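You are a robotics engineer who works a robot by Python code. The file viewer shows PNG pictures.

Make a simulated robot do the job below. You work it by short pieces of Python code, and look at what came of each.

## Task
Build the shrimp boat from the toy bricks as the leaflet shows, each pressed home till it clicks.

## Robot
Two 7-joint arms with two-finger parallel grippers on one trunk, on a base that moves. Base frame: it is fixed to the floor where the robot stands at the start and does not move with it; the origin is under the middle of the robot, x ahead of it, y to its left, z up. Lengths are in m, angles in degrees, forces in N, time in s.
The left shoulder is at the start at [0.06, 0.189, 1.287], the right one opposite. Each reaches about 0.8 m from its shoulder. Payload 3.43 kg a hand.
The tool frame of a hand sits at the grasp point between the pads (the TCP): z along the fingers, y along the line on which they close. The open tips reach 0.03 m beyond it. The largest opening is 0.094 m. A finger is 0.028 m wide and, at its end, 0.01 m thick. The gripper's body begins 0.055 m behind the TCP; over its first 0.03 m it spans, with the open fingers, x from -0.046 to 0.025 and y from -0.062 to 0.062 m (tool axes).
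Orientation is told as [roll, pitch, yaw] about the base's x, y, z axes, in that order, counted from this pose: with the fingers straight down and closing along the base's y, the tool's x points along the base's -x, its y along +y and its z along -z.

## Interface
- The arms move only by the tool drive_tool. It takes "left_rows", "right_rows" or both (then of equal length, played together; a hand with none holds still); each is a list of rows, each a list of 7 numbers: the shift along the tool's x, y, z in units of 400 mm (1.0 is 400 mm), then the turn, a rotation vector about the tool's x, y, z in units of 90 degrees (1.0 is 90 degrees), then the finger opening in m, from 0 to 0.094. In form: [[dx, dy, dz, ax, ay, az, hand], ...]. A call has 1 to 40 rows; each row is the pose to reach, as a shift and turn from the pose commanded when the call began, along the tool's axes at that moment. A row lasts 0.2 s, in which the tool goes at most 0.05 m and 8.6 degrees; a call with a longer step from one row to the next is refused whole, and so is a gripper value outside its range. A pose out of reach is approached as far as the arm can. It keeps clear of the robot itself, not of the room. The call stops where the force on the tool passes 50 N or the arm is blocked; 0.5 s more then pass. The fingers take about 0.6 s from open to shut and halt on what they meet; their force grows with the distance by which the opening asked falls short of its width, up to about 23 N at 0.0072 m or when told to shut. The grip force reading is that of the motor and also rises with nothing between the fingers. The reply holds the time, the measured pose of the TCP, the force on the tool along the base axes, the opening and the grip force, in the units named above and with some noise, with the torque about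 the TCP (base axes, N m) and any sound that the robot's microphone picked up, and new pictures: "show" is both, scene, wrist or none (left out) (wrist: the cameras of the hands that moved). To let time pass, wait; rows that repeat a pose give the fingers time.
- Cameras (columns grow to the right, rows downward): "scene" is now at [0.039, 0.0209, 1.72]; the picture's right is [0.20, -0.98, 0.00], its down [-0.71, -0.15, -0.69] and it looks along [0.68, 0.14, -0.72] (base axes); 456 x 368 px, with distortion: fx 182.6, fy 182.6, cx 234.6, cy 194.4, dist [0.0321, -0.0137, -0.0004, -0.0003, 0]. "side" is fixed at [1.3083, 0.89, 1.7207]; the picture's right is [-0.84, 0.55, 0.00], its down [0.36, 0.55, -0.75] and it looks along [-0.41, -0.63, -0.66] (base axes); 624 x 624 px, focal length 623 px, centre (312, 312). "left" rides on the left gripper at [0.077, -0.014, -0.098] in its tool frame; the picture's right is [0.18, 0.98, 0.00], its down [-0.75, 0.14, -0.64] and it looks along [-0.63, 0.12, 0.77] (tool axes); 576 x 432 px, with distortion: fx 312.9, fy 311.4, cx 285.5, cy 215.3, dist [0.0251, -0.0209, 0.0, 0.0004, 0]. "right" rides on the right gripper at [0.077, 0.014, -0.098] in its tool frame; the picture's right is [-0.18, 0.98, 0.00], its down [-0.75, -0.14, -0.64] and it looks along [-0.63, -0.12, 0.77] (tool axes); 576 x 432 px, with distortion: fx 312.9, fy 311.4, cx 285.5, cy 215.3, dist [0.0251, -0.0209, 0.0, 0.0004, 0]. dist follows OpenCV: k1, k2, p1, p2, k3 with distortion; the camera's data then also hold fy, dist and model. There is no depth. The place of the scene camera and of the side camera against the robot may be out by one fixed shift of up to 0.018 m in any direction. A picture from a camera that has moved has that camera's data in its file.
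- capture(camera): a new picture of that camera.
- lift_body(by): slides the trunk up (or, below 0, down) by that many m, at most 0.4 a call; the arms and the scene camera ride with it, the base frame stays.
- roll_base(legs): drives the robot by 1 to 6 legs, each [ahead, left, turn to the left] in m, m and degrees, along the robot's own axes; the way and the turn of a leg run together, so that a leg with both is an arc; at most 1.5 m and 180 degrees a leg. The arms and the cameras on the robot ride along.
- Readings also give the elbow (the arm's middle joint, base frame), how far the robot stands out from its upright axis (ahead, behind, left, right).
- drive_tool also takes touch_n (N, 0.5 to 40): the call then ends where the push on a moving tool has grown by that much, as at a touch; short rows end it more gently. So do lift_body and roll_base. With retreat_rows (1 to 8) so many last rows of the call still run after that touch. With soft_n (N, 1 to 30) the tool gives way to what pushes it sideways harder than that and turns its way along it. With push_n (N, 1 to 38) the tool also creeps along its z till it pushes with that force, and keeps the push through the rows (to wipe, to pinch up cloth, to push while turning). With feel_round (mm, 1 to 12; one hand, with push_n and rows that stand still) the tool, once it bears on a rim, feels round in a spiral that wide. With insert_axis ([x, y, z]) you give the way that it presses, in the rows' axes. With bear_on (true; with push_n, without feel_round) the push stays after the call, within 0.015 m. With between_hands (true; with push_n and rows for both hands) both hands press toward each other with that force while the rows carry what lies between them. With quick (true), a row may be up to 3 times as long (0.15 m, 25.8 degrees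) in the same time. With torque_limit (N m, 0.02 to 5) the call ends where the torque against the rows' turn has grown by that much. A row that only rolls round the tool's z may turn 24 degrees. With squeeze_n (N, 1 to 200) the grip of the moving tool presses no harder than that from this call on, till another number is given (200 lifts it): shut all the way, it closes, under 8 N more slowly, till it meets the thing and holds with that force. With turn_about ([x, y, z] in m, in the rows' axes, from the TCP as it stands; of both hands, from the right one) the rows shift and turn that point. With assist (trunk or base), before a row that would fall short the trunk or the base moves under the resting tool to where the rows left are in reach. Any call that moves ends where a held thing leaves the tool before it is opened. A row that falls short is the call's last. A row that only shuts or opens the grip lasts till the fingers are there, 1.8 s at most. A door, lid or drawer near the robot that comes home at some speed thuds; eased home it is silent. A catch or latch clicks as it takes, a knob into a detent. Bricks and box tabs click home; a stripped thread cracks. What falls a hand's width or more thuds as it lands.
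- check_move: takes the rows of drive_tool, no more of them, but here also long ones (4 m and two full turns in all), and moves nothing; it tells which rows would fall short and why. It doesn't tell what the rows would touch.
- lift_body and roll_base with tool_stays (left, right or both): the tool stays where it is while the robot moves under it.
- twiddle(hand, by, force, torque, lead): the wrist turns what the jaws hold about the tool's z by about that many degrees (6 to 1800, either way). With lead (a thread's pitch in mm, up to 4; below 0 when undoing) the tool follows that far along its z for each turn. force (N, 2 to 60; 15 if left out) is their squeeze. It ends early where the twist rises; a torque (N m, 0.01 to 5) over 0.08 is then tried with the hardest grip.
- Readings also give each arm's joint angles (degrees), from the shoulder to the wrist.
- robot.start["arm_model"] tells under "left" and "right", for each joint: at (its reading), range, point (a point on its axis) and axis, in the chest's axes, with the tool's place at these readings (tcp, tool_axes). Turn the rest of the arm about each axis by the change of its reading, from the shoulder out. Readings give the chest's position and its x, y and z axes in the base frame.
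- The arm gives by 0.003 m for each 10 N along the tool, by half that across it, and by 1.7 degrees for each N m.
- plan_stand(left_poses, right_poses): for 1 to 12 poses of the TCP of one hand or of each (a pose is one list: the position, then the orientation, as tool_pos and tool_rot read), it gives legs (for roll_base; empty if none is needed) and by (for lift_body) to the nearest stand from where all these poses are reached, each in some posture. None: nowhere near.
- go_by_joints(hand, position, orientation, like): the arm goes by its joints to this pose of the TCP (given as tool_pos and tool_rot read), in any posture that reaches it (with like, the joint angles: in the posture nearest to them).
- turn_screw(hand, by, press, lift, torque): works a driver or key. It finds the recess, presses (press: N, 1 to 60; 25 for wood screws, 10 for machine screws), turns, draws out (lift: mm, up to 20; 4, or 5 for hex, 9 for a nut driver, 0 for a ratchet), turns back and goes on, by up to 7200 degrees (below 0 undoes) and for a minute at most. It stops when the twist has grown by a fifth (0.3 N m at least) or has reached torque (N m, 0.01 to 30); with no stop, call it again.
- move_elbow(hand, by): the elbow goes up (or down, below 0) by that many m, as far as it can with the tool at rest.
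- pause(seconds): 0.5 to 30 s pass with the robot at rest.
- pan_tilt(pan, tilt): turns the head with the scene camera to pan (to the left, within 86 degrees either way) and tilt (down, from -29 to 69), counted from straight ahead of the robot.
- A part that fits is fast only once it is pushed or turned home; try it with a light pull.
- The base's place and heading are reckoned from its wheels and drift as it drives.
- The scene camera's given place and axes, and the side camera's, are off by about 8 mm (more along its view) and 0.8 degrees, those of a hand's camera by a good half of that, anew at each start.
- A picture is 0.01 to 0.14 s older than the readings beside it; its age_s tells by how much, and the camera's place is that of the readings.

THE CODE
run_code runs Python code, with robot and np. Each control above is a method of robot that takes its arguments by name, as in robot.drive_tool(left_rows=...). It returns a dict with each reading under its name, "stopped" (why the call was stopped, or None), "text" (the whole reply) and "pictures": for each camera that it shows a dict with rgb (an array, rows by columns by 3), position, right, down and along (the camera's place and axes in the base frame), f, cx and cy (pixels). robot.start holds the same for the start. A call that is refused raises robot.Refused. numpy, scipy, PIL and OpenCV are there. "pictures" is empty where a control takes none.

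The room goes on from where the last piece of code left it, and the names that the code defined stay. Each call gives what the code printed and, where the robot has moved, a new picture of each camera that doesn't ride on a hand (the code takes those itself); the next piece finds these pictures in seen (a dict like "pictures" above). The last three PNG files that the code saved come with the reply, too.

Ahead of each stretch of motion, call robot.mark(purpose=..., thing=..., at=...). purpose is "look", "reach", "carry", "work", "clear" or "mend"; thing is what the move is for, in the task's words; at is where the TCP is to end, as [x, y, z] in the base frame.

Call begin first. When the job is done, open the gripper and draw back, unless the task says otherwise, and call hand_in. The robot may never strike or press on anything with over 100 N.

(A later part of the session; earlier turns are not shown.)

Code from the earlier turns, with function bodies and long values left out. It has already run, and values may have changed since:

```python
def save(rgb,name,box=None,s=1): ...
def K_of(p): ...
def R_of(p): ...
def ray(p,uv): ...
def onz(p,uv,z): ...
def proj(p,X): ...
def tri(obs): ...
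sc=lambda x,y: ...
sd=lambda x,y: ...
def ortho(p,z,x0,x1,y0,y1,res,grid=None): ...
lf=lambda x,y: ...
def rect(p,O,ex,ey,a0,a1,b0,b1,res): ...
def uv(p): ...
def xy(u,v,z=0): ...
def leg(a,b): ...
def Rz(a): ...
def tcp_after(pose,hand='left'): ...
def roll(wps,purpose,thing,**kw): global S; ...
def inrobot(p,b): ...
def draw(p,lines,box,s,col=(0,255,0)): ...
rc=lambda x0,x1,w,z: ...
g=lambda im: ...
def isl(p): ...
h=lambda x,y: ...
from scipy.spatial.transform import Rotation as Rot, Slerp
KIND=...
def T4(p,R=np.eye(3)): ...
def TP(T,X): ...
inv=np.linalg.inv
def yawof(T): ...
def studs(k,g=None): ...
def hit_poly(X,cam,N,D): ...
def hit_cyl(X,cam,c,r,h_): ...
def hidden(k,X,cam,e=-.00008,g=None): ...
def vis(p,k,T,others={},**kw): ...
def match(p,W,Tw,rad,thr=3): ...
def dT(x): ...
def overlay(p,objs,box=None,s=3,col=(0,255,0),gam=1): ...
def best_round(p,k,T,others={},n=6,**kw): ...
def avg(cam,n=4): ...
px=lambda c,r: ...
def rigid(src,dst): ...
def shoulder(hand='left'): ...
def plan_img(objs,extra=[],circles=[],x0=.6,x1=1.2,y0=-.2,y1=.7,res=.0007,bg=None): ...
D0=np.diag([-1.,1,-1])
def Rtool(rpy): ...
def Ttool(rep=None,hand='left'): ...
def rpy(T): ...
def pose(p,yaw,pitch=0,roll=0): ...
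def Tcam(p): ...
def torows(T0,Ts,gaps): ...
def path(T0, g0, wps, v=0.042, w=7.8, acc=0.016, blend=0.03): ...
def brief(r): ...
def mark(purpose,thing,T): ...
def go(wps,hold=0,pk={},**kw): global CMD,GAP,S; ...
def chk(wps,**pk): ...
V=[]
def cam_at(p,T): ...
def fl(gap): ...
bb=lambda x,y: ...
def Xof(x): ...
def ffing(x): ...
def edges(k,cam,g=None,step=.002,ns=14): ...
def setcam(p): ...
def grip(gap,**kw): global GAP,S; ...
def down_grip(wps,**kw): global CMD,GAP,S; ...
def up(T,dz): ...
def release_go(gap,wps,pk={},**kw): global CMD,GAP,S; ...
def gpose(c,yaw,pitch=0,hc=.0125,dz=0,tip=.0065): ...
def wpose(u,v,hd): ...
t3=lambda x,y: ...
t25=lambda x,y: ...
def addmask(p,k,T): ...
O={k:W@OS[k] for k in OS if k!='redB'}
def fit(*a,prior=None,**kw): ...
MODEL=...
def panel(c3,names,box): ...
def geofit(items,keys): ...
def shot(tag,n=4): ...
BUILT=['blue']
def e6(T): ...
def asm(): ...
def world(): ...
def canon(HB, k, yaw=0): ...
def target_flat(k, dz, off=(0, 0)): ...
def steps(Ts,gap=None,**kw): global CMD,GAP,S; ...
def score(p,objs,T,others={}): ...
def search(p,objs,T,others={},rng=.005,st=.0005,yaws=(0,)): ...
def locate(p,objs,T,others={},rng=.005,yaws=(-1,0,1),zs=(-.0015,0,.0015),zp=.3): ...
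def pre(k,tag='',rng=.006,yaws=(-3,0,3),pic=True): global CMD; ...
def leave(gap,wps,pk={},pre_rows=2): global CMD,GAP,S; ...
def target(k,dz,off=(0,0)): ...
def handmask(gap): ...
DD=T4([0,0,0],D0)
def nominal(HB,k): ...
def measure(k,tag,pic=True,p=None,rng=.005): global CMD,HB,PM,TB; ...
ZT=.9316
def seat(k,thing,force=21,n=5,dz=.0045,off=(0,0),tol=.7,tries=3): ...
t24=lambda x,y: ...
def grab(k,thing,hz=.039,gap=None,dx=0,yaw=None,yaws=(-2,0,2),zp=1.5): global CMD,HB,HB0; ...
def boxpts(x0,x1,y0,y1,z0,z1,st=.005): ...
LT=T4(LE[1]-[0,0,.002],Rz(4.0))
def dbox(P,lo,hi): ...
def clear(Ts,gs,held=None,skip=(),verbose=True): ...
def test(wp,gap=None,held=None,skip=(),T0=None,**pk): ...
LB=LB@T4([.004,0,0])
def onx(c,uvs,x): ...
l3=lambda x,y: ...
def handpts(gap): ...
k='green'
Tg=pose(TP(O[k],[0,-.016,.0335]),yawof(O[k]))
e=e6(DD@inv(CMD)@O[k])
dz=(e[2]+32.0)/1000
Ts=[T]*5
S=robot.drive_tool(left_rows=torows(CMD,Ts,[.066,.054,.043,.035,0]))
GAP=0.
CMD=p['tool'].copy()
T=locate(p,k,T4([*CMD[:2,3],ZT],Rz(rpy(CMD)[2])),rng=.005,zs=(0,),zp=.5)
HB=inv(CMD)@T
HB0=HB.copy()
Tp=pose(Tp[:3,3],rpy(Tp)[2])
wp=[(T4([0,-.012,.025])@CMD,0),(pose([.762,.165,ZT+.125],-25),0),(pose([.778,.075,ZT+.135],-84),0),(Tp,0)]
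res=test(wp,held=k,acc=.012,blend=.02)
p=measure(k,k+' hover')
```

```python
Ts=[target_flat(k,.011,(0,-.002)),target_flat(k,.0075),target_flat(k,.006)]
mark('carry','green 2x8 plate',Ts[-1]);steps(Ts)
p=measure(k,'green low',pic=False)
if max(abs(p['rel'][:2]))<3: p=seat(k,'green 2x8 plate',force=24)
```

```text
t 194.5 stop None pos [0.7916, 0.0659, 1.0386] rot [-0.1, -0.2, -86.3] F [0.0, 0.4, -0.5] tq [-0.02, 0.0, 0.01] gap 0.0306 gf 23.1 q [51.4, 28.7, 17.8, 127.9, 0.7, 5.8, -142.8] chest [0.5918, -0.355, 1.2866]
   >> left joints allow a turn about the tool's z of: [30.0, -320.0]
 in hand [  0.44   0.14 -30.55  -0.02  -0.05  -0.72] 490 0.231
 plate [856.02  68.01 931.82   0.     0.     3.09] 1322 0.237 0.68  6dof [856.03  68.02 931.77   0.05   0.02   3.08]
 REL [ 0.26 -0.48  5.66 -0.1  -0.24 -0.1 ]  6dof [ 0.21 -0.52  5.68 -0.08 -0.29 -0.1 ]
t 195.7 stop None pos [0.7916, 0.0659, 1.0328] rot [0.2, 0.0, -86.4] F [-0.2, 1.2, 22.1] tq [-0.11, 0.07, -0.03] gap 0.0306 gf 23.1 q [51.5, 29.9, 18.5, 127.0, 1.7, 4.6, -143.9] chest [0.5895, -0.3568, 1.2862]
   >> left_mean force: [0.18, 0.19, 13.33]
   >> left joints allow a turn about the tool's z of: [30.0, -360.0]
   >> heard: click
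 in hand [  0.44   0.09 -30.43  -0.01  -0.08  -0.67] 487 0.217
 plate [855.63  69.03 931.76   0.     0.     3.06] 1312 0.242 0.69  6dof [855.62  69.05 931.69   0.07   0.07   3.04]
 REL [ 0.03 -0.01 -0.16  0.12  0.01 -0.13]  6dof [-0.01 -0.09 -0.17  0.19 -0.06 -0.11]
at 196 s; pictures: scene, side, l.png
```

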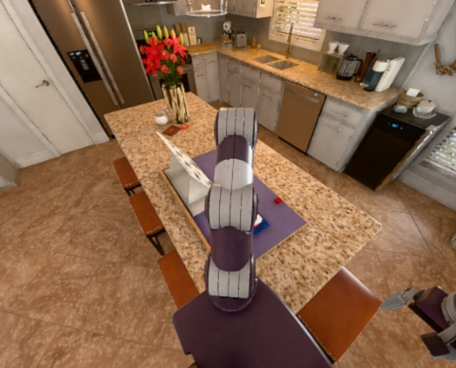

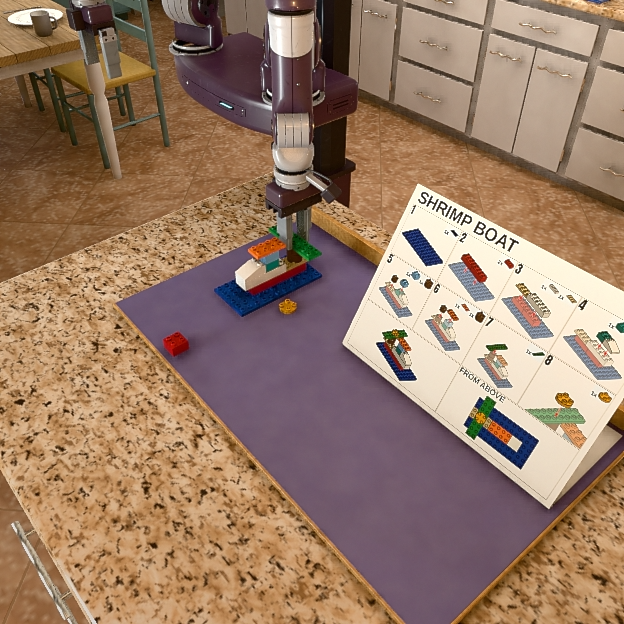

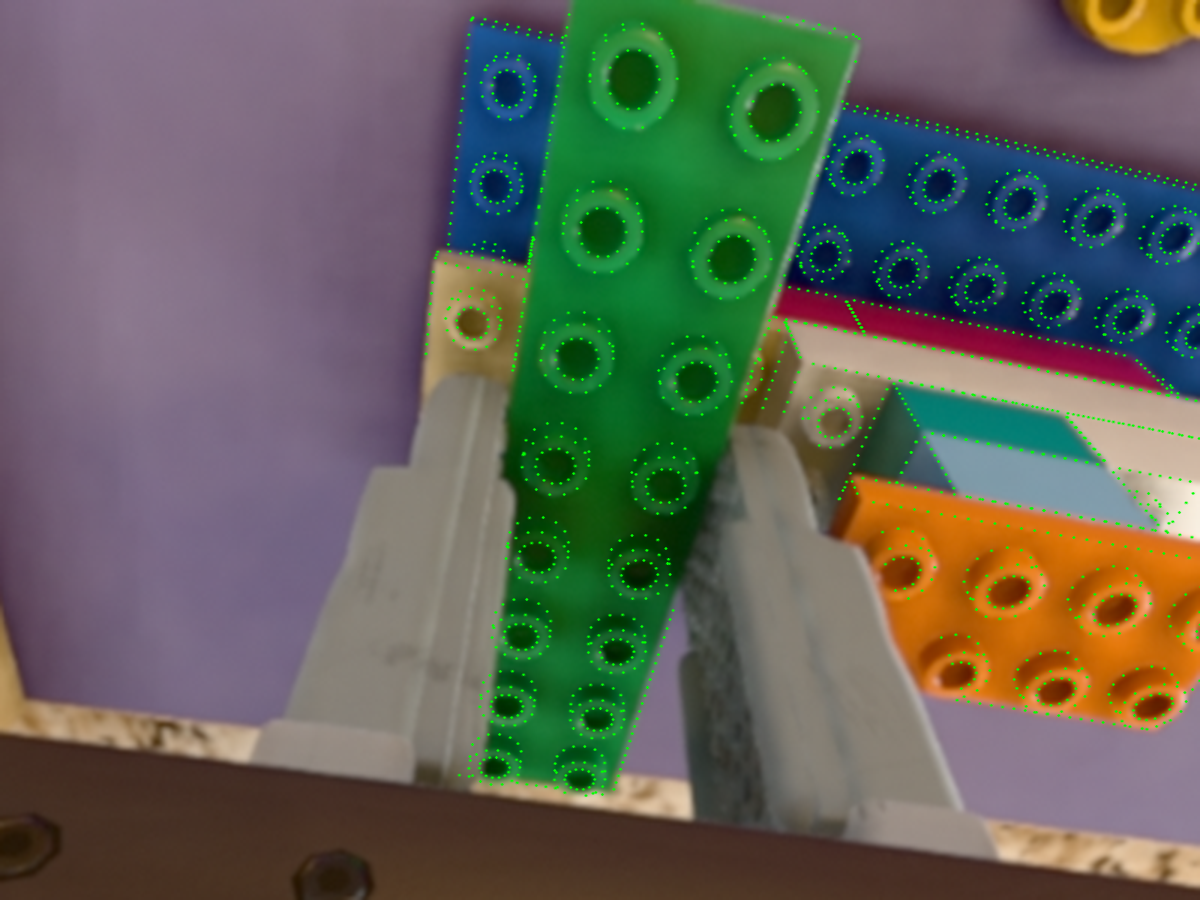

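```python
BUILT.append('green')
k='yellow';pv=[v for v in V if v['tag']=='lblue hover'][0]
T=locate(pv,k,T4([*O[k][:2,3],ZT],O[k][:3,:3]),zs=(0,),yaws=(-6,-3,0,3,6),zp=4);print(e6(T),fit.info);O[k]=T@T4([0,0,0],Rz(-90))
Tp=pose([*O[k][:2,3],ZT+.056],yawof(O[k]))
wp=[(up(CMD,.046),.037),(T4([0,.005,.085])@Tp,.046),(Tp,.046)]
res=test(wp+[(up(Tp,-.024),.046)],gap=.037,blend=.018,acc=.011)
assert sorted(d for a,(d,i) in res.items() if i>2.5)[0]>.005
mark('reach','yellow round plate',Tp)
leave(.037,wp,pk=dict(blend=.018,acc=.011),pre_rows=3)
p=pre(k,yaws=(-4,-2,0,2,4))
```

```text
[866.4  149.24 931.59   0.     0.    13.46] {'n': 164, 'mad': 0.23, 'x': array([-0.21, -0.04, -0.01,  0.  ,  0.  ,  0.01]), 'score': np.float64(0.79)}
  clearance [('finger', 'green', np.float64(2.3), 0.0), ('finger', 'orange', np.float64(2.5), 0.7), ('finger', 'brownA', np.float64(3.4), 0.0), ('finger', 'yellow', np.float64(7.0), 9.0), ('finger', 'blue', np.float64(11.1), 9.3), ('body', 'orange', np.float64(13.4), 9.3)] of 11
  every row is in reach
t 198.8 stop None pos [0.866, 0.1485, 0.9873] rot [-0.3, -0.2, -76.5] F [-0.4, 0.0, 0.5] tq [0.05, 0.03, 0.0] gap 0.0469 gf 0.1 q [49.1, 47.6, 13.0, 101.9, 0.0, 17.7, -130.0] chest [0.5907, -0.3546, 1.2864]
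   >> left joints allow a turn about the tool's z of: [40.0, -300.0]
   err mm [-0.4 -0.7 -0.3]
  yellow [866.27 150.59 930.55   0.     0.   -76.24] {'n': 170, 'mad': 0.178, 'x': array([ 0.6 , -0.28, -1.05,  0.  ,  0.  ,  0.3 ]), 'score': np.float64(0.79)} in tool [ -3.04   0.55 -56.47   0.29   0.19   0.24]
at 199 s; pictures: scene, side, l.png
```

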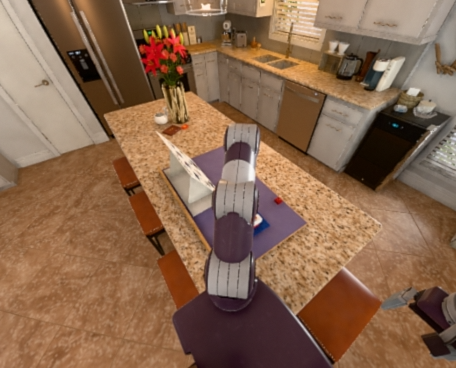

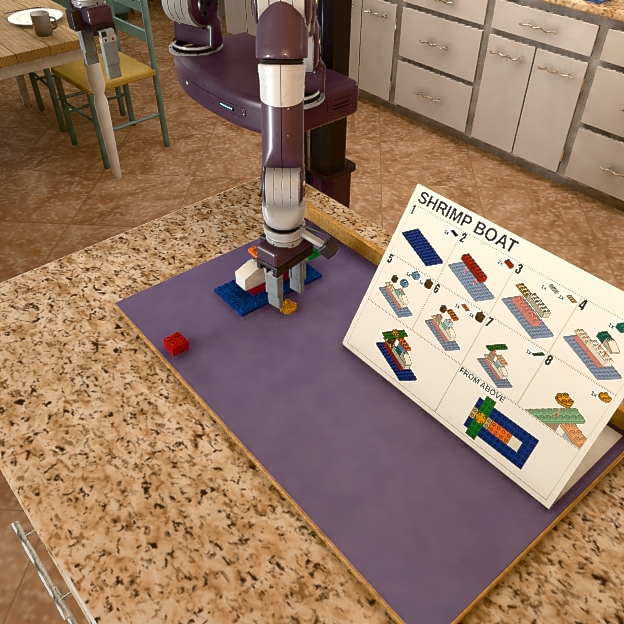

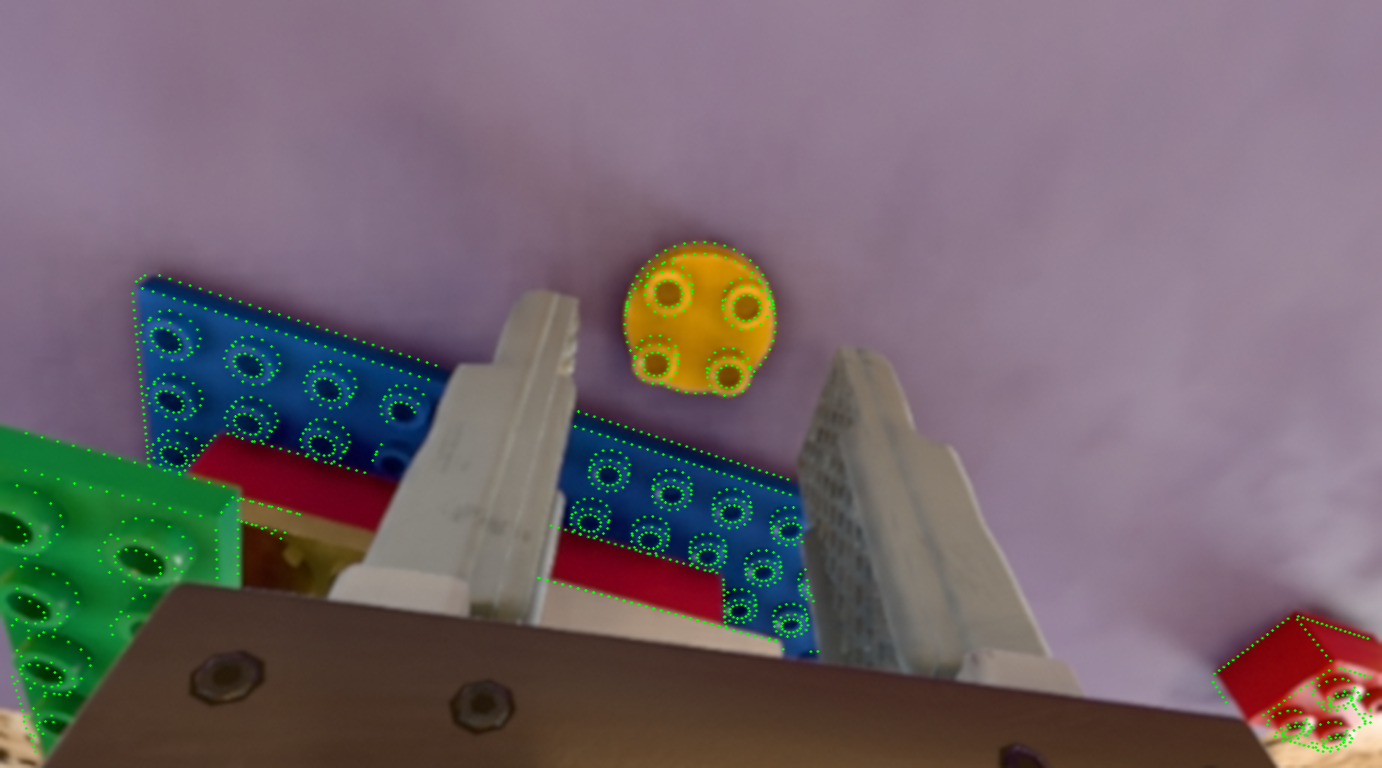

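```python
print(MODEL['yellow'], O['yellow'], CMD, GAP)
shot('y0')
```

```text
[[ 0.      1.      0.     -0.064 ]
 [-1.      0.      0.      0.    ]
 [ 0.      0.      1.      0.0768]
 [ 0.      0.      0.      1.    ]] [[ 0.2379  0.9713  0.      0.8663]
 [-0.9713  0.2379  0.      0.1506]
 [ 0.      0.      1.      0.9306]
 [ 0.      0.      0.      1.    ]] [[-0.2338  0.9723 -0.0041  0.8667]
 [ 0.9723  0.2338 -0.0044  0.1478]
 [-0.0034 -0.005  -1.      0.987 ]
 [ 0.      0.      0.      1.    ]] 0.046000000000000006
at 199 s; pictures: none, as the robot has not moved
```

```python
print(KIND['yellow'])
p=pre('yellow','2')
Tg=pose(TP(O['yellow'],[0,0,0])+[0,0,.033],yawof(O['yellow']))
print(e6(Tg))
print(test([(Tg,GAP)],skip=('yellow',)))
```

```text
(2, 2, 'h', 'round')
  yellow [866.26 150.61 930.61   0.     0.   -76.26] {'n': 171, 'mad': 0.193, 'x': array([ 0.46, -0.13, -0.99,  0.  ,  0.  , -0.02]), 'score': np.float64(0.79)} in tool [ -3.07   0.54 -56.41   0.29   0.19   0.22]
[866.26 150.61 963.61 180.     0.   103.74]
  clearance [('finger', 'blue', np.float64(11.3), 0.7), ('body', 'orange', np.float64(13.9), 0.7), ('body', 'lblue', np.float64(14.6), 1.3), ('body', 'green', np.float64(16.9), 2.0), ('body', 'teal', np.float64(23.6), 2.0), ('body', 'slope', np.float64(24.3), 2.0)] of 3
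  every row is in reach
{('finger', 'leaflet'): (np.float64(0.12270115001223052), 2.0), ('finger', 'rim'): (np.float64(0.17447955897278472), 2.0), ('finger', 'blue'): (np.float64(0.011288692592740741), 0.6666666666666666), ('finger', 'orange'): (np.float64(0.04150396107949852), 0.0), ('finger', 'slope'): (np.float64(0.048952122961165676), 0.0), ('finger', 'tan'): (np.float64(0.04391378104378131), 0.3333333333333333), ('finger', 'red22'): (np.float64(0.15790748955744605), 2.0), ('finger', 'redA'): (np.float64(0.04221438021099632), 0.0), ('finger', 'brownA'): (np.float64(0.049688205827696195), 0.0), ('finger', 'brownB'): (np.float64(0.04967036844863665), 0.0), ('finger', 'lblue'): (np.float64(0.04168394736073889), 0.0), ('finger', 'teal'): (np.float64(0.041637679168510085), 0.0), ('finger', 'white'): (np.float64(0.041389443439874586), 0.0), ('finger', 'green'): (np.float64(0.025902166898830334), 0.0), ('finger', 'redB'): (np.float64(0.042215350066635474), 0.0), ('body', 'leaflet'): (np.float64(0.11940977615419938), 2.0), ('body', 'rim'): (np.float64(0.16598816413803597), 2.0), ('body', 'blue'): (np.float64(0.07594744894593422), 2.0), ('body', 'orange'): (np.float64(0.013880373962718717), 0.6666666666666666), ('body', 'slope'): (np.float64(0.024326177348504275), 2.0), ('body', 'tan'): (np.float64(0.05936004795457404), 2.0), ('body', 'red22'): (np.float64(0.158606042280152), 2.0), ('body', 'redA'): (np.float64(0.058637552438793775), 2.0), ('body', 'brownA'): (np.float64(0.038700842536281636), 2.0), ('body', 'brownB'): (np.float64(0.04822009179317205), 2.0), ('body', 'lblue'): (np.float64(0.014592351019285889), 1.3333333333333333), ('body', 'teal'): (np.float64(0.023552462227218178), 2.0), ('body', 'white'): (np.float64(0.04034724918118228), 2.0), ('body', 'green'): (np.float64(0.016940510107101833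), 2.0), ('body', 'redB'): (np.float64(0.0634106325664556), 2.0), ('wrist', 'leaflet'): (np.float64(0.11949868937738387), 2.0), ('wrist', 'rim'): (np.float64(0.1938449772076488), 2.0), ('wrist', 'blue'): (np.float64(0.12194744894593404), 2.0), ('wrist', 'orange'): (np.float64(0.047203745387966185), 2.0), ('wrist', 'slope'): (np.float64(0.06976691884183917), 2.0), ('wrist', 'tan'): (np.float64(0.10515946905017896), 2.0), ('wrist', 'red22'): (np.float64(0.19501429644598484), 2.0), ('wrist', 'redA'): (np.float64(0.10622554798037762), 2.0), ('wrist', 'brownA'): (np.float64(0.0781788268672928), 2.0), ('wrist', 'brownB'): (np.float64(0.09330461408671067), 2.0), ('wrist', 'lblue'): (np.float64(0.05259533661909921), 2.0), ('wrist', 'teal'): (np.float64(0.06977514939862349), 2.0), ('wrist', 'white'): (np.float64(0.08778954951591698), 2.0), ('wrist', 'green'): (np.float64(0.05834507561983861), 2.0), ('wrist', 'redB'): (np.float64(0.10820513455474967), 2.0), ('cam', 'leaflet'): (np.float64(0.04178076372658306), 2.0), ('cam', 'rim'): (np.float64(0.17223329944851504), 2.0), ('cam', 'blue'): (np.float64(0.13583442056168638), 2.0), ('cam', 'orange'): (np.float64(0.11919840901346088), 2.0), ('cam', 'slope'): (np.float64(0.13306703441910175), 2.0), ('cam', 'tan'): (np.float64(0.14193753913976795), 2.0), ('cam', 'red22'): (np.float64(0.23731615443414097), 2.0), ('cam', 'redA'): (np.float64(0.14658890757825768), 2.0), ('cam', 'brownA'): (np.float64(0.12525984632873025), 2.0), ('cam', 'brownB'): (np.float64(0.13292648773597002), 2.0), ('cam', 'lblue'): (np.float64(0.12170768959443502), 2.0), ('cam', 'teal'): (np.float64(0.12767405275129015), 2.0), ('cam', 'white'): (np.float64(0.1351054112050884), 2.0), ('cam', 'green'): (np.float64(0.0791544368001903), 2.0), ('cam', 'redB'): (np.float64(0.14565600696010142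), 2.0)}
at 199 s; pictures: scene, side, l.png
```

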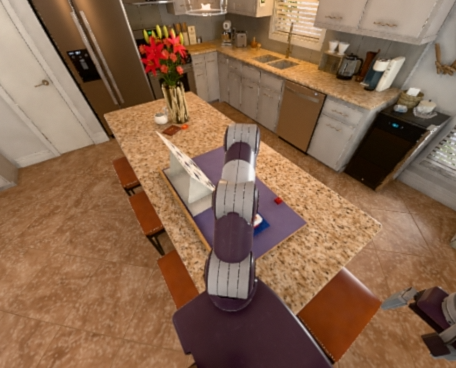

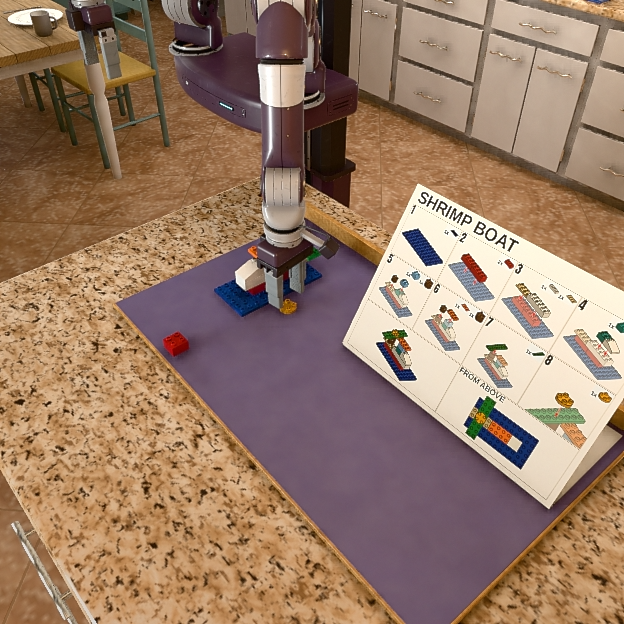

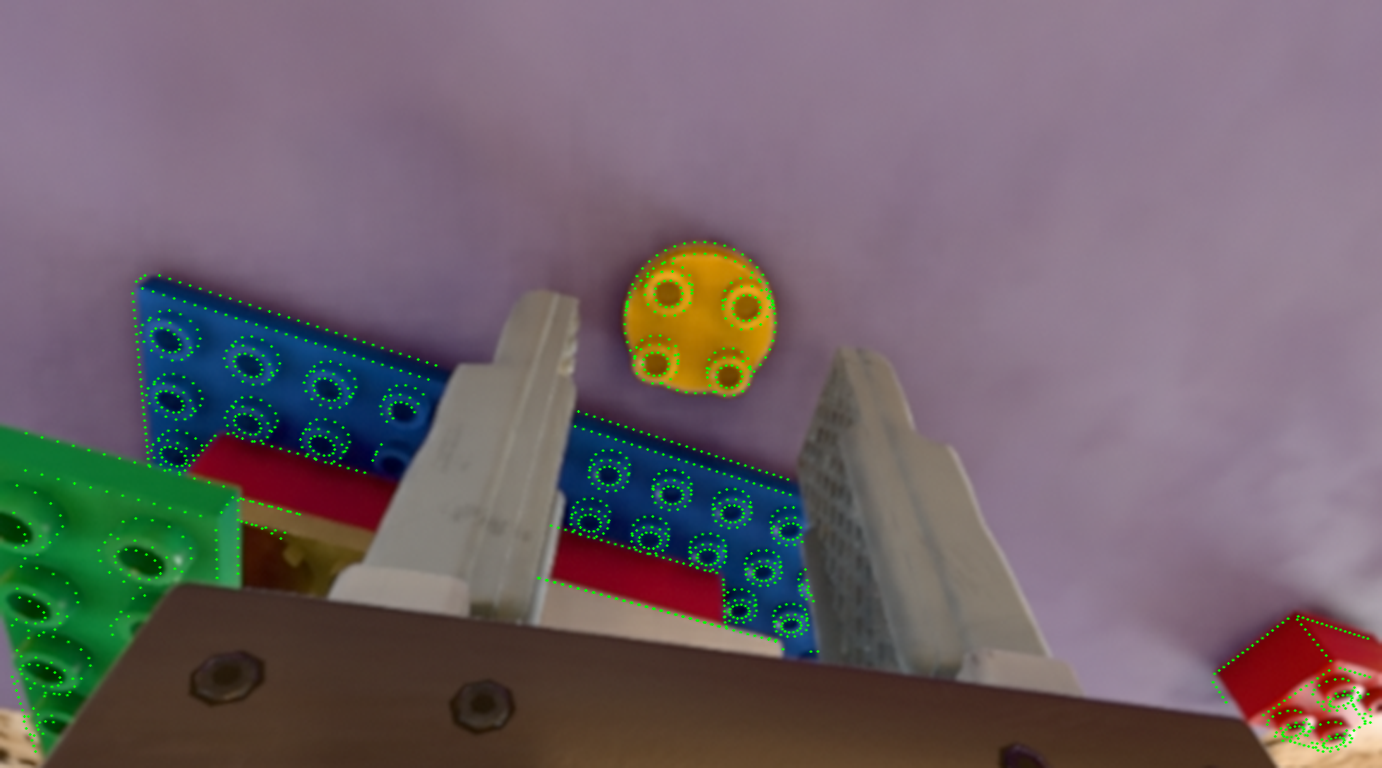

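```python
k='yellow'
p=grab(k,'yellow round plate',hz=.0325,yaws=(-6,-3,0,3,6),zp=6)
```

```text
t 200.1 stop None pos [0.8666, 0.1515, 0.9623] rot [-0.1, 0.1, -76.5] F [0.7, 0.4, -0.1] tq [0.01, -0.03, 0.03] gap 0.0308 gf 22.3 q [49.3, 51.4, 13.9, 99.3, -0.1, 15.5, -130.0] chest [0.5908, -0.3544, 1.2864]
   >> left_mean force: [0.03, 0.07, 0.04]
   >> left joints allow a turn about the tool's z of: [40.0, -300.0]
   err mm [ 0.3  0.9 -0.8]
  held [  0.48   1.44 -31.26   0.05  -0.01   1.23] [868.77 150.14 931.6    0.     0.   -75.24] {'n': 130, 'mad': 0.63, 'x': array([-0.02,  0.02, -0.  ,  0.  ,  0.  , -1.98]), 'score': np.float64(0.4)}
at 200 s; pictures: scene, side, h.png
```

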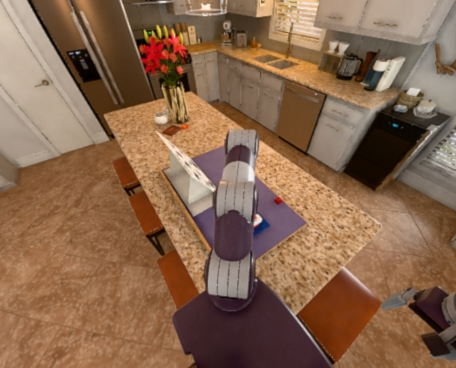

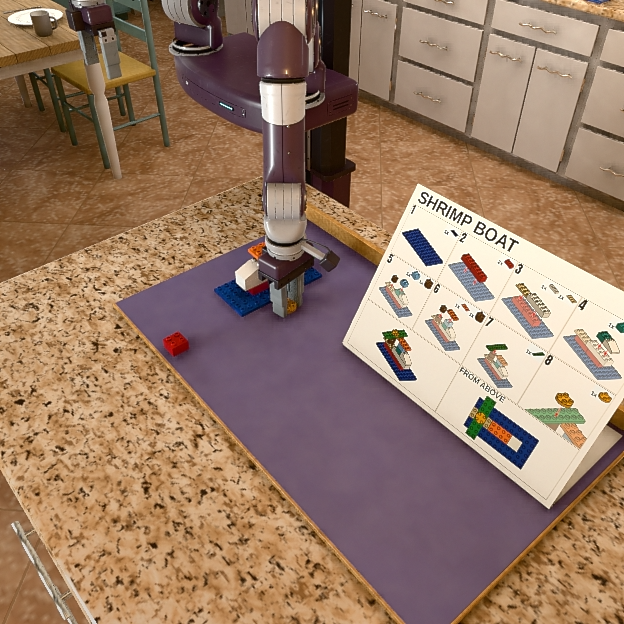

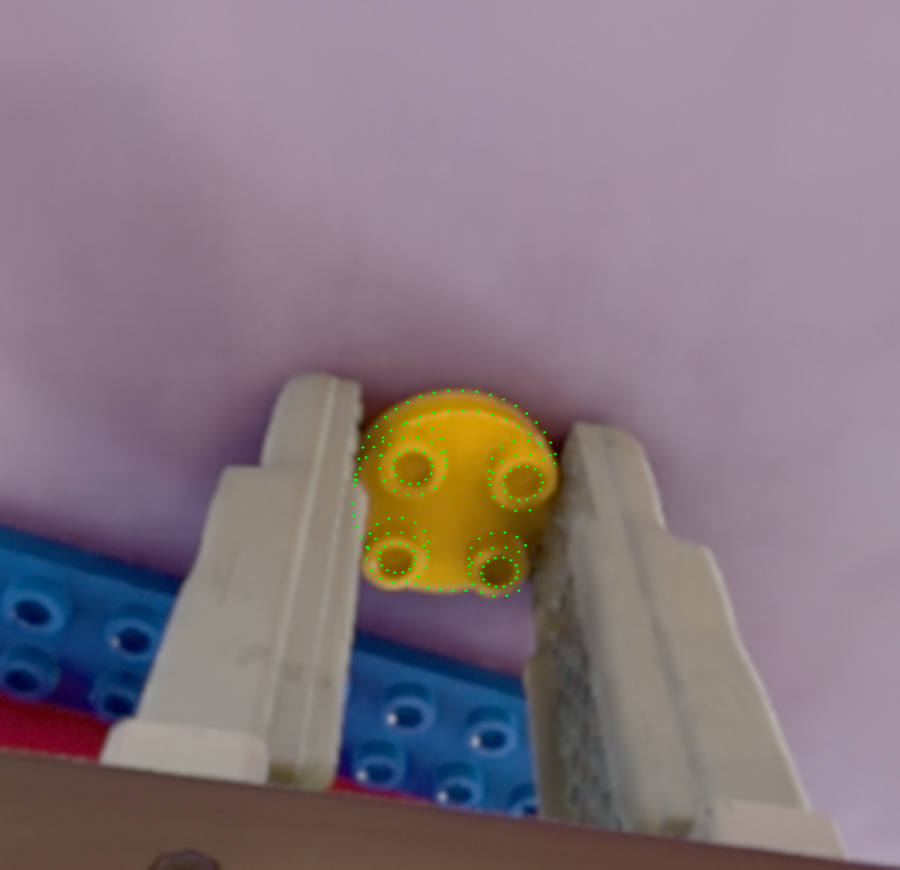

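```python
p=V[-1]
for pr in ([.5,3,1.5,6,3,1],[.1,.1,.1,6,3,.1],[.1,.1,.1,.1,.1,.1]):
    Th=fit(p,k,p['tool']@HB,dof=range(6),rads=(3,2,1.5,1.2),prior=np.array(pr));print(e6(DD@inv(p['tool'])@Th),fit.info)
save(overlay(p,{k:Th},(240,110,350,220),9,gam=1),'h.png')
save(overlay(p,{},(240,110,350,220),9,gam=1),'h2.png')
```

```text
[ -0.66  -0.16 -28.84  -7.28  -0.12   0.14] {'n': 138, 'mad': 0.226, 'x': array([-1.17, -1.57,  2.42, -7.33, -0.04, -1.1 ])}
[ -0.66  -0.16 -28.85  -7.25  -0.12   0.15] {'n': 137, 'mad': 0.204, 'x': array([-1.17, -1.57,  2.4 , -7.3 , -0.05, -1.09])}
[ -0.42  -0.12 -29.1   -7.2   -0.63   0.15] {'n': 137, 'mad': 0.234, 'x': array([-0.93, -1.54,  2.16, -7.26, -0.56, -1.12])}
at 200 s; pictures: h.png, h2.png
```

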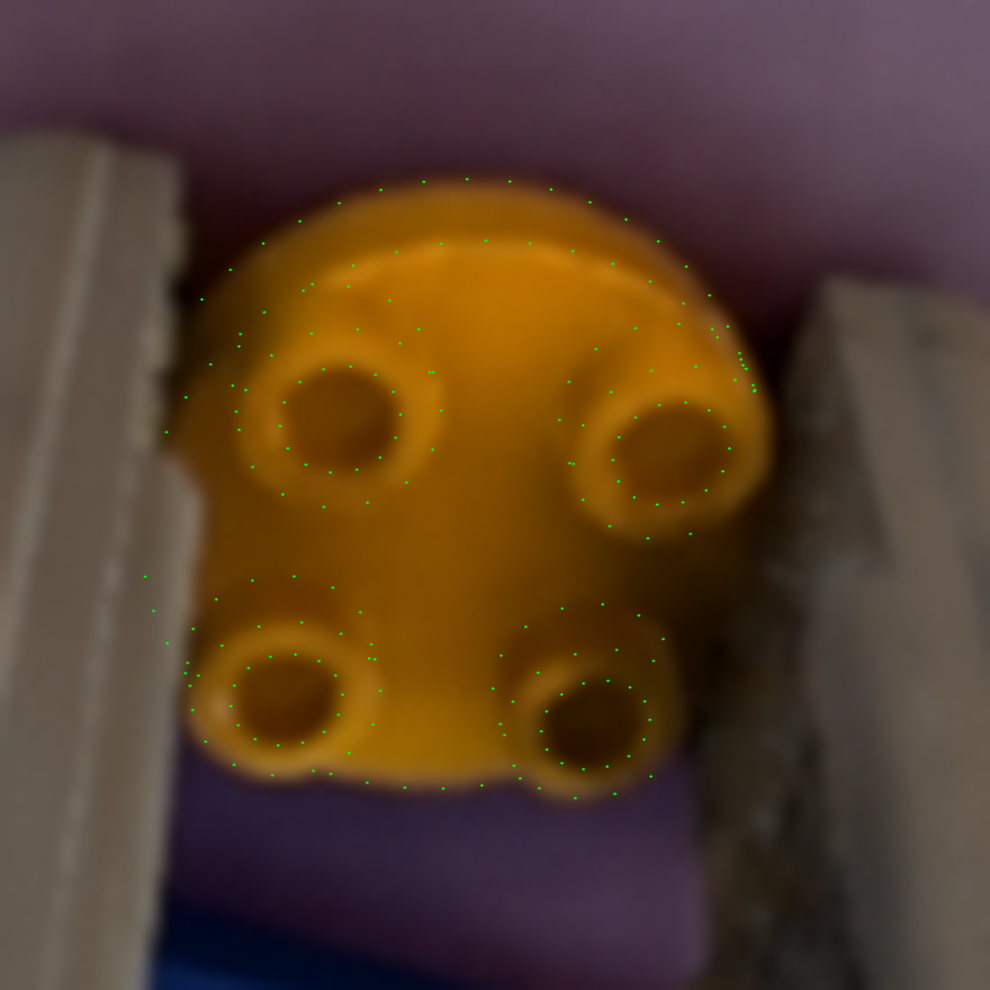

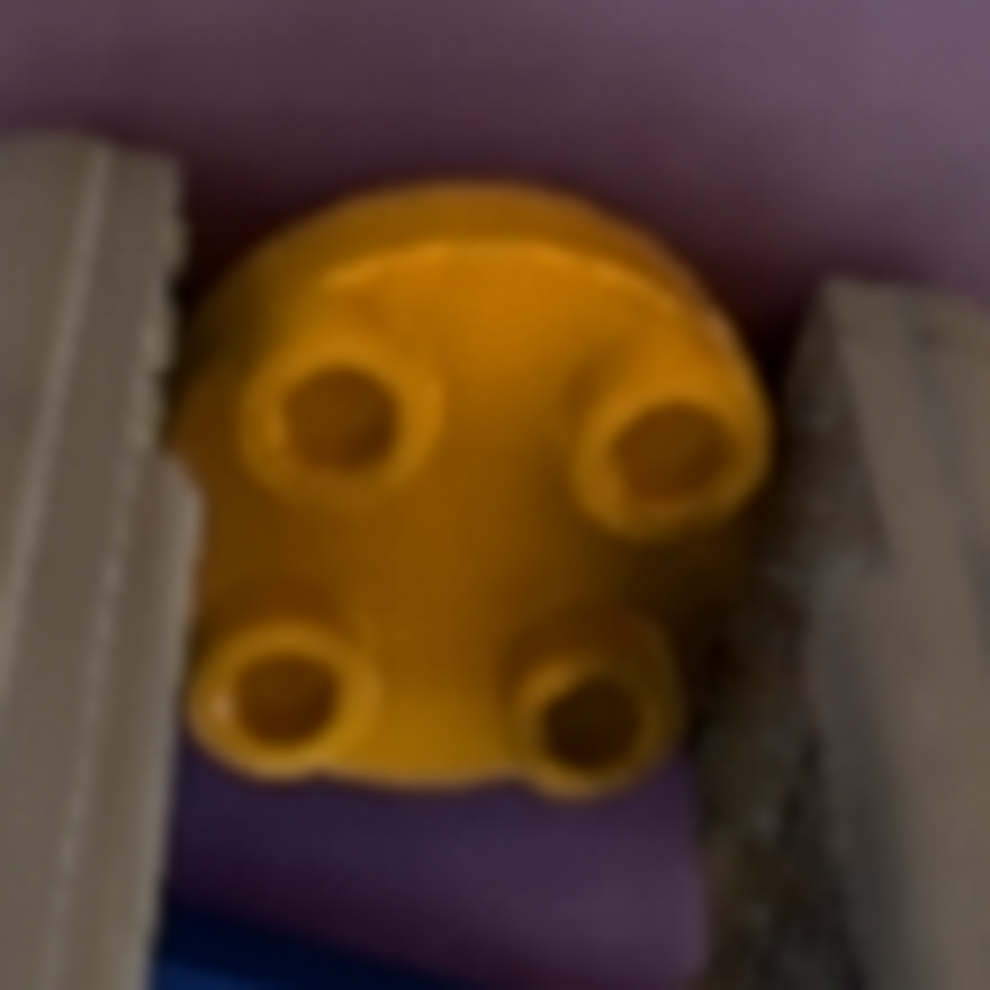

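```python
for v in V:
    if 'held' in v['tag']: print(v['tag'],round(v['gap'],4))
p=shot('yellow held2',n=8)
for z in (-.032,-.031,-.030,-.029,-.028,-.027):
    T0=p['tool']@DD@T4([-.0005+(z+.029)*-.55,-.0001,z])
    Th=fit(p,k,T0,dof=(0,1,2,5),rads=(3,2,1.5,1.2),prior=np.array([.1,.1,1,6,3,.1]));print(z,e6(DD@inv(p['tool'])@Th),fit.info['mad'],round(score(p,k,Th,{}),2))
    Th=fit(p,k,Th,dof=range(6),rads=(3,2,1.5,1.2),prior=np.array([.1,.1,.1,.1,.1,.1]));print('    ',e6(DD@inv(p['tool'])@Th),fit.info['mad'],round(score(p,k,Th,{}),2))
from PIL import Image
s=avg('side',8)
Image.fromarray(np.clip(s['rgb'],0,255).astype('uint8')).crop((250,265,320,335)).resize((980,980),Image.BICUBIC).save('s.png')
```

```text
white held 0.0311
teal held 0.031
lblue held 0.0312
redB held 0.0311
redA held 0.0304
white held 0.0305
tan held 0.031
teal held 0.0309
slope held 0.0308
lblue held 0.0314
brownB held 0.0304
orange held 0.0311
brownA held 0.0306
green held 0.0306
yellow held 0.0308
-0.032 [  0.53   0.42 -30.55   0.     0.     6.31] 0.437 0.45
     [  0.5    0.68 -30.42   1.54  -0.86   6.72] 0.304 0.46
-0.031 [  0.43   0.74 -30.51   0.     0.     4.28] 0.391 0.44
     [ -0.34  -0.11 -29.21  -7.3   -0.72   0.14] 0.223 0.71
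-0.03 [  0.2    0.72 -30.11   0.     0.     4.03] 0.37 0.43
     [ -0.34  -0.12 -29.2   -7.34  -0.74   0.12] 0.234 0.71
-0.029 [ -0.79   1.23 -28.64   0.     0.     2.5 ] 0.601 0.43
     [ -0.43  -0.14 -29.08  -7.37  -0.65   0.13] 0.259 0.71
-0.028 [ -1.31   1.16 -27.58   0.     0.     2.29] 0.529 0.46
     [ -0.46  -0.14 -29.03  -7.37  -0.59   0.12] 0.234 0.71
-0.027 [ -1.59   1.14 -27.03   0.     0.     1.96] 0.486 0.46
     [ -0.51  -0.14 -28.99  -7.27  -0.51   0.15] 0.235 0.71
at 200 s; pictures: s.png
```

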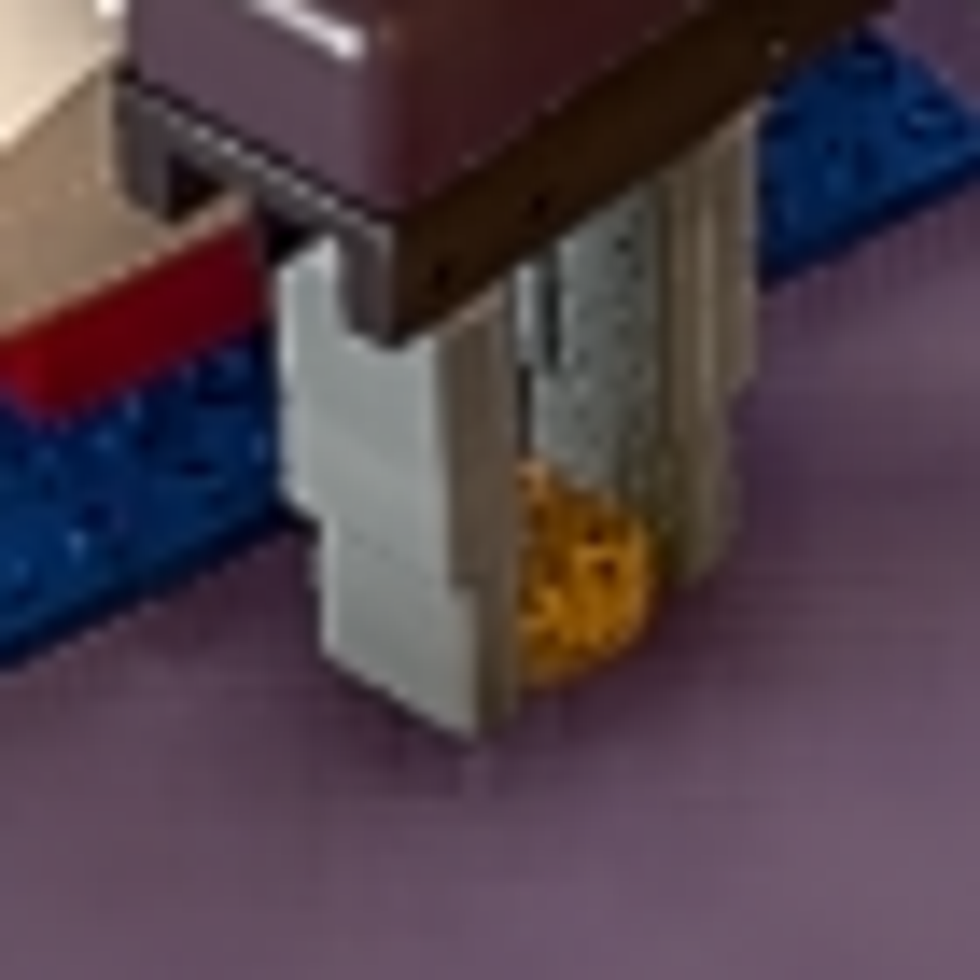

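```python
mark('mend','yellow round plate',CMD)
S=robot.drive_tool(left_rows=[[0,0,0,0,0,0,.036],[0,0,0,0,0,0,.036],[0,0,0,0,0,0,0.0]],squeeze_n=7);brief(S);GAP=0.
def inhand(tag):
    global HB,HB0,CMD
    p=shot(tag,n=6);CMD=p['tool'].copy();res=[]
    for z,ro in ((-.031,0),(-.030,-4),(-.029,-7),(-.030,4),(-.029,7),(-.032,0)):
        for yw in (-3,0,3):
            T0=p['tool']@DD@T4([-.0004,-.0001,z],Rot.from_euler('xyz',[ro,0,yw],degrees=True).as_matrix())
            Th=fit(p,k,T0,dof=range(6),rads=(3,2,1.5,1.2),prior=np.array([.3,.3,.3,.3,.3,.3]));res.append((score(p,k,Th,{}),Th,fit.info['mad']))
    res.sort(key=lambda a:-a[0])
    for s_,Th,m in res[:4]: print(round(s_,2),e6(DD@inv(p['tool'])@Th),m)
    Th=res[0][1];HB=inv(p['tool'])@Th;HB0=HB.copy()
    save(overlay(p,{k:Th},(230,100,360,230),7,gam=.8),'h.png');return p
p=inhand('yellow regrip')
```

```text
t 201.9 stop None pos [0.8662, 0.1515, 0.9622] rot [0.3, -0.2, -76.5] F [1.1, 0.5, 0.1] tq [0.01, -0.03, 0.01] gap 0.0312 gf 6.5 q [49.6, 51.2, 14.0, 99.4, 1.5, 15.2, -131.9] chest [0.5907, -0.3544, 1.2864]
   >> left_mean force: [0.16, 0.09, -0.13]
   >> left joints allow a turn about the tool's z of: [40.0, -300.0]
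0.7 [  0.06   0.06 -31.17  -1.97  -0.64   0.15] 0.258
0.69 [  0.06   0.06 -31.18  -2.08  -0.69   0.15] 0.263
0.69 [  0.11   0.09 -31.25  -1.89  -0.67   0.25] 0.257
0.69 [  0.1    0.08 -31.24  -1.98  -0.67   0.19] 0.254
at 202 s; pictures: scene, side, h.png
```

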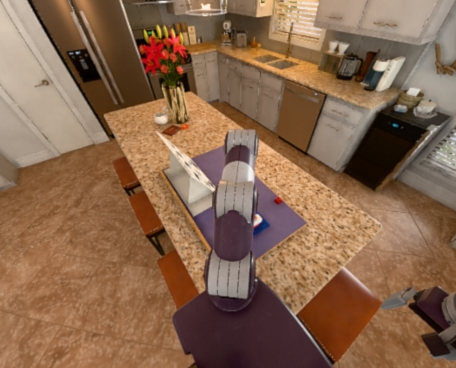

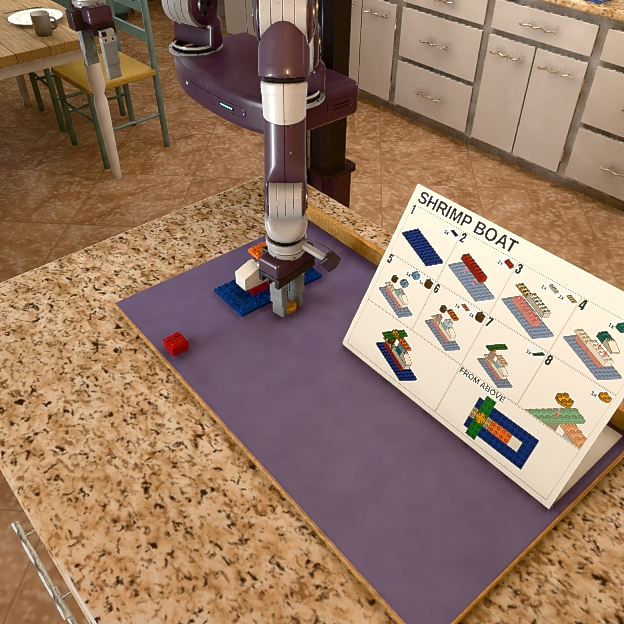

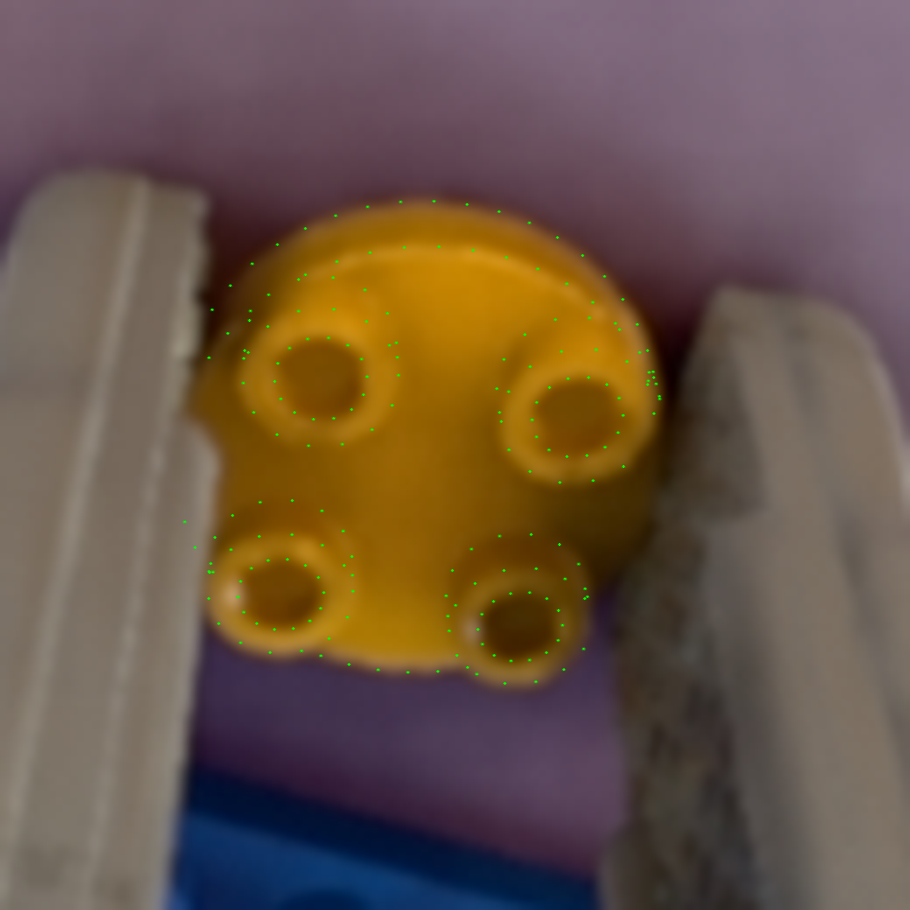

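```python
S=robot.drive_tool(left_rows=[[0,0,0,0,0,0,0.0]],squeeze_n=200);brief(S)
p=inhand('yellow firm')
Tt=target_flat(k,.014,(0,-.006))
wp=[(up(CMD,.112),0.),(up(Tt,.024),0.),(Tt,0.)]
print(e6(Tt),e6(up(CMD,.112)));r=test(wp,held=k,acc=.012,blend=.02)
```

```text
t 202.5 stop None pos [0.8658, 0.1511, 0.9631] rot [0.2, -0.3, -76.5] F [-0.5, 0.6, 1.2] tq [-0.04, 0.0, 0.04] gap 0.0306 gf 22.8 q [49.7, 51.3, 13.9, 99.2, 1.4, 15.5, -131.9] chest [0.5907, -0.3545, 1.2864]
   >> left_mean force: [0.03, -0.11, -0.13]
   >> left joints allow a turn about the tool's z of: [40.0, -300.0]
0.7 [  0.19   0.16 -31.35  -1.58  -0.76   0.4 ] 0.264
0.69 [  0.2    0.17 -31.37  -1.46  -0.75   0.47] 0.268
0.69 [  0.27   0.2  -31.49  -1.38  -0.76   0.49] 0.242
0.69 [  0.22   0.18 -31.4   -1.4   -0.75   0.48] 0.269
[ 785.46   65.65 1053.91  179.81    0.34   92.66] [ 866.39  150.79 1075.05  179.81    0.34  103.48]
  clearance [('held', 'green', np.float64(8.8), 9.0), ('finger', 'green', np.float64(10.8), 9.0), ('finger', 'orange', np.float64(11.6), 8.7), ('finger', 'blue', np.float64(13.9), 0.0), ('held', 'blue', np.float64(14.0), 0.0), ('held', 'brownA', np.float64(15.2), 9.0)] of 10
  every row is in reach
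at 203 s; pictures: scene, side, h.png
```

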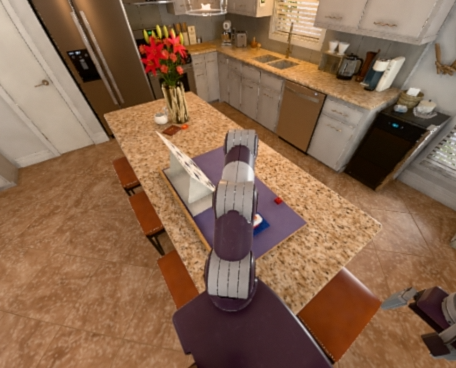

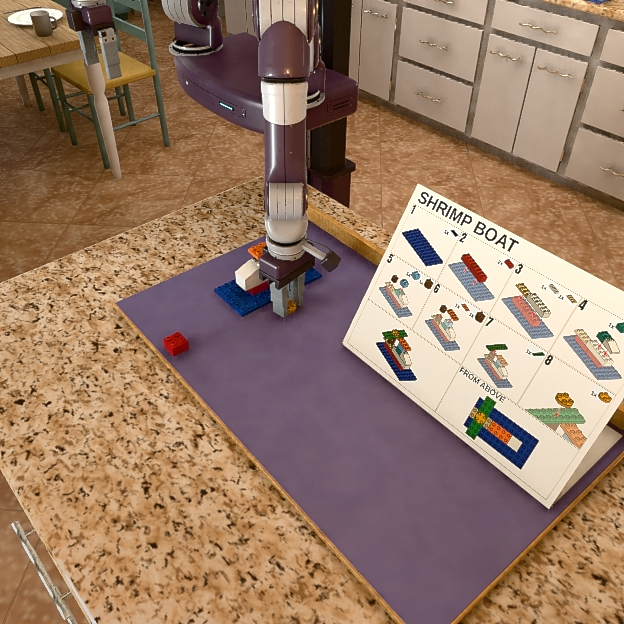

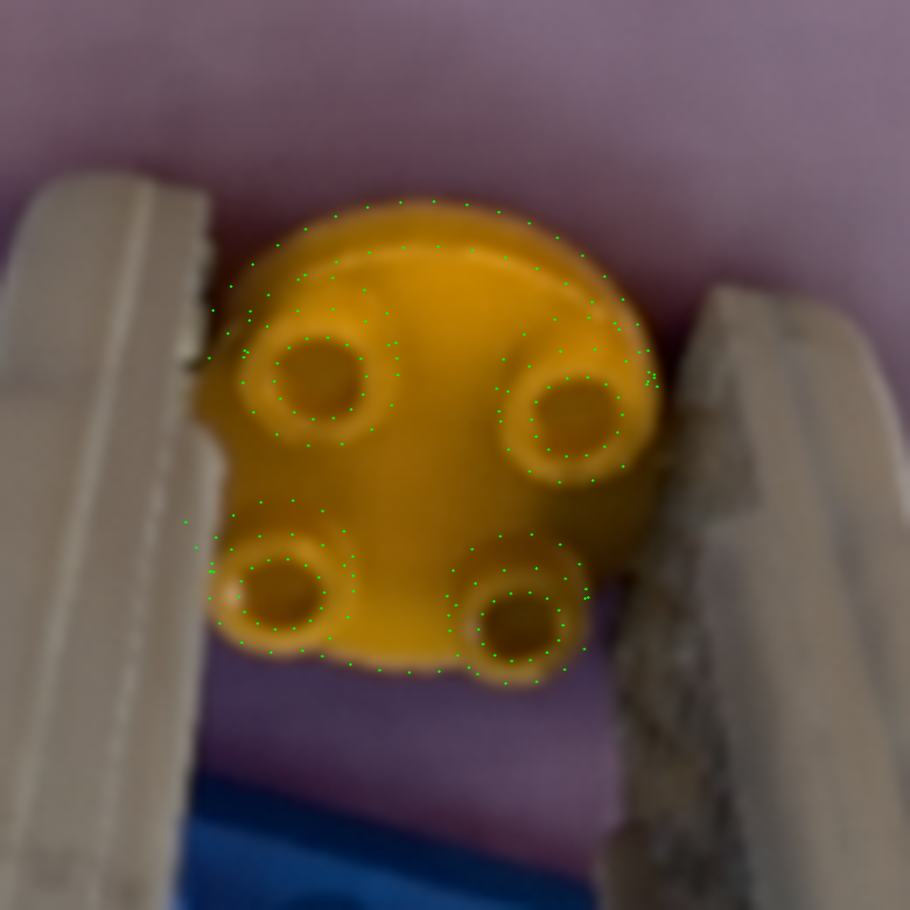

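```python
mark('carry','yellow round plate',Tt)
go(wp,pk=dict(acc=.012,blend=.02))
p=inhand('yellow over')
p=measure(k,'yellow over',p=p)
```

```text
t 205.0 stop None pos [0.7844, 0.0655, 1.0532] rot [0.2, -0.1, -87.1] F [1.0, -0.2, -0.1] tq [-0.02, -0.01, -0.01] gap 0.0306 gf 23.0 q [52.7, 23.8, 20.4, 127.8, 1.7, 7.9, -145.8] chest [0.5903, -0.355, 1.2864]
   >> left joints allow a turn about the tool's z of: [20.0, -320.0]
   rows 10 err mm [-1.1 -0.2 -0.7]
0.67 [  0.28   0.17 -31.47  -1.31  -0.25   0.16] 0.21
0.67 [  0.27   0.13 -31.46  -1.51  -0.25   0.06] 0.23
0.67 [  0.26   0.13 -31.43  -1.54  -0.29   0.06] 0.21
0.67 [  0.29   0.18 -31.49  -1.29  -0.26   0.13] 0.211
 in hand [  0.27   0.38 -31.47  -0.    -0.25   0.41] 136 0.257
 plate [855.93  68.04 932.16   0.     0.     3.14] 1866 0.265 0.67  6dof [855.88  68.02 932.19  -0.03   0.04   3.13]
 REL [-0.59 -5.96 12.76  0.23 -0.29  0.2 ]  6dof [-0.54 -5.97 12.68  0.27 -0.26  0.21]
at 205 s; pictures: scene, side, h.png, l.png
```

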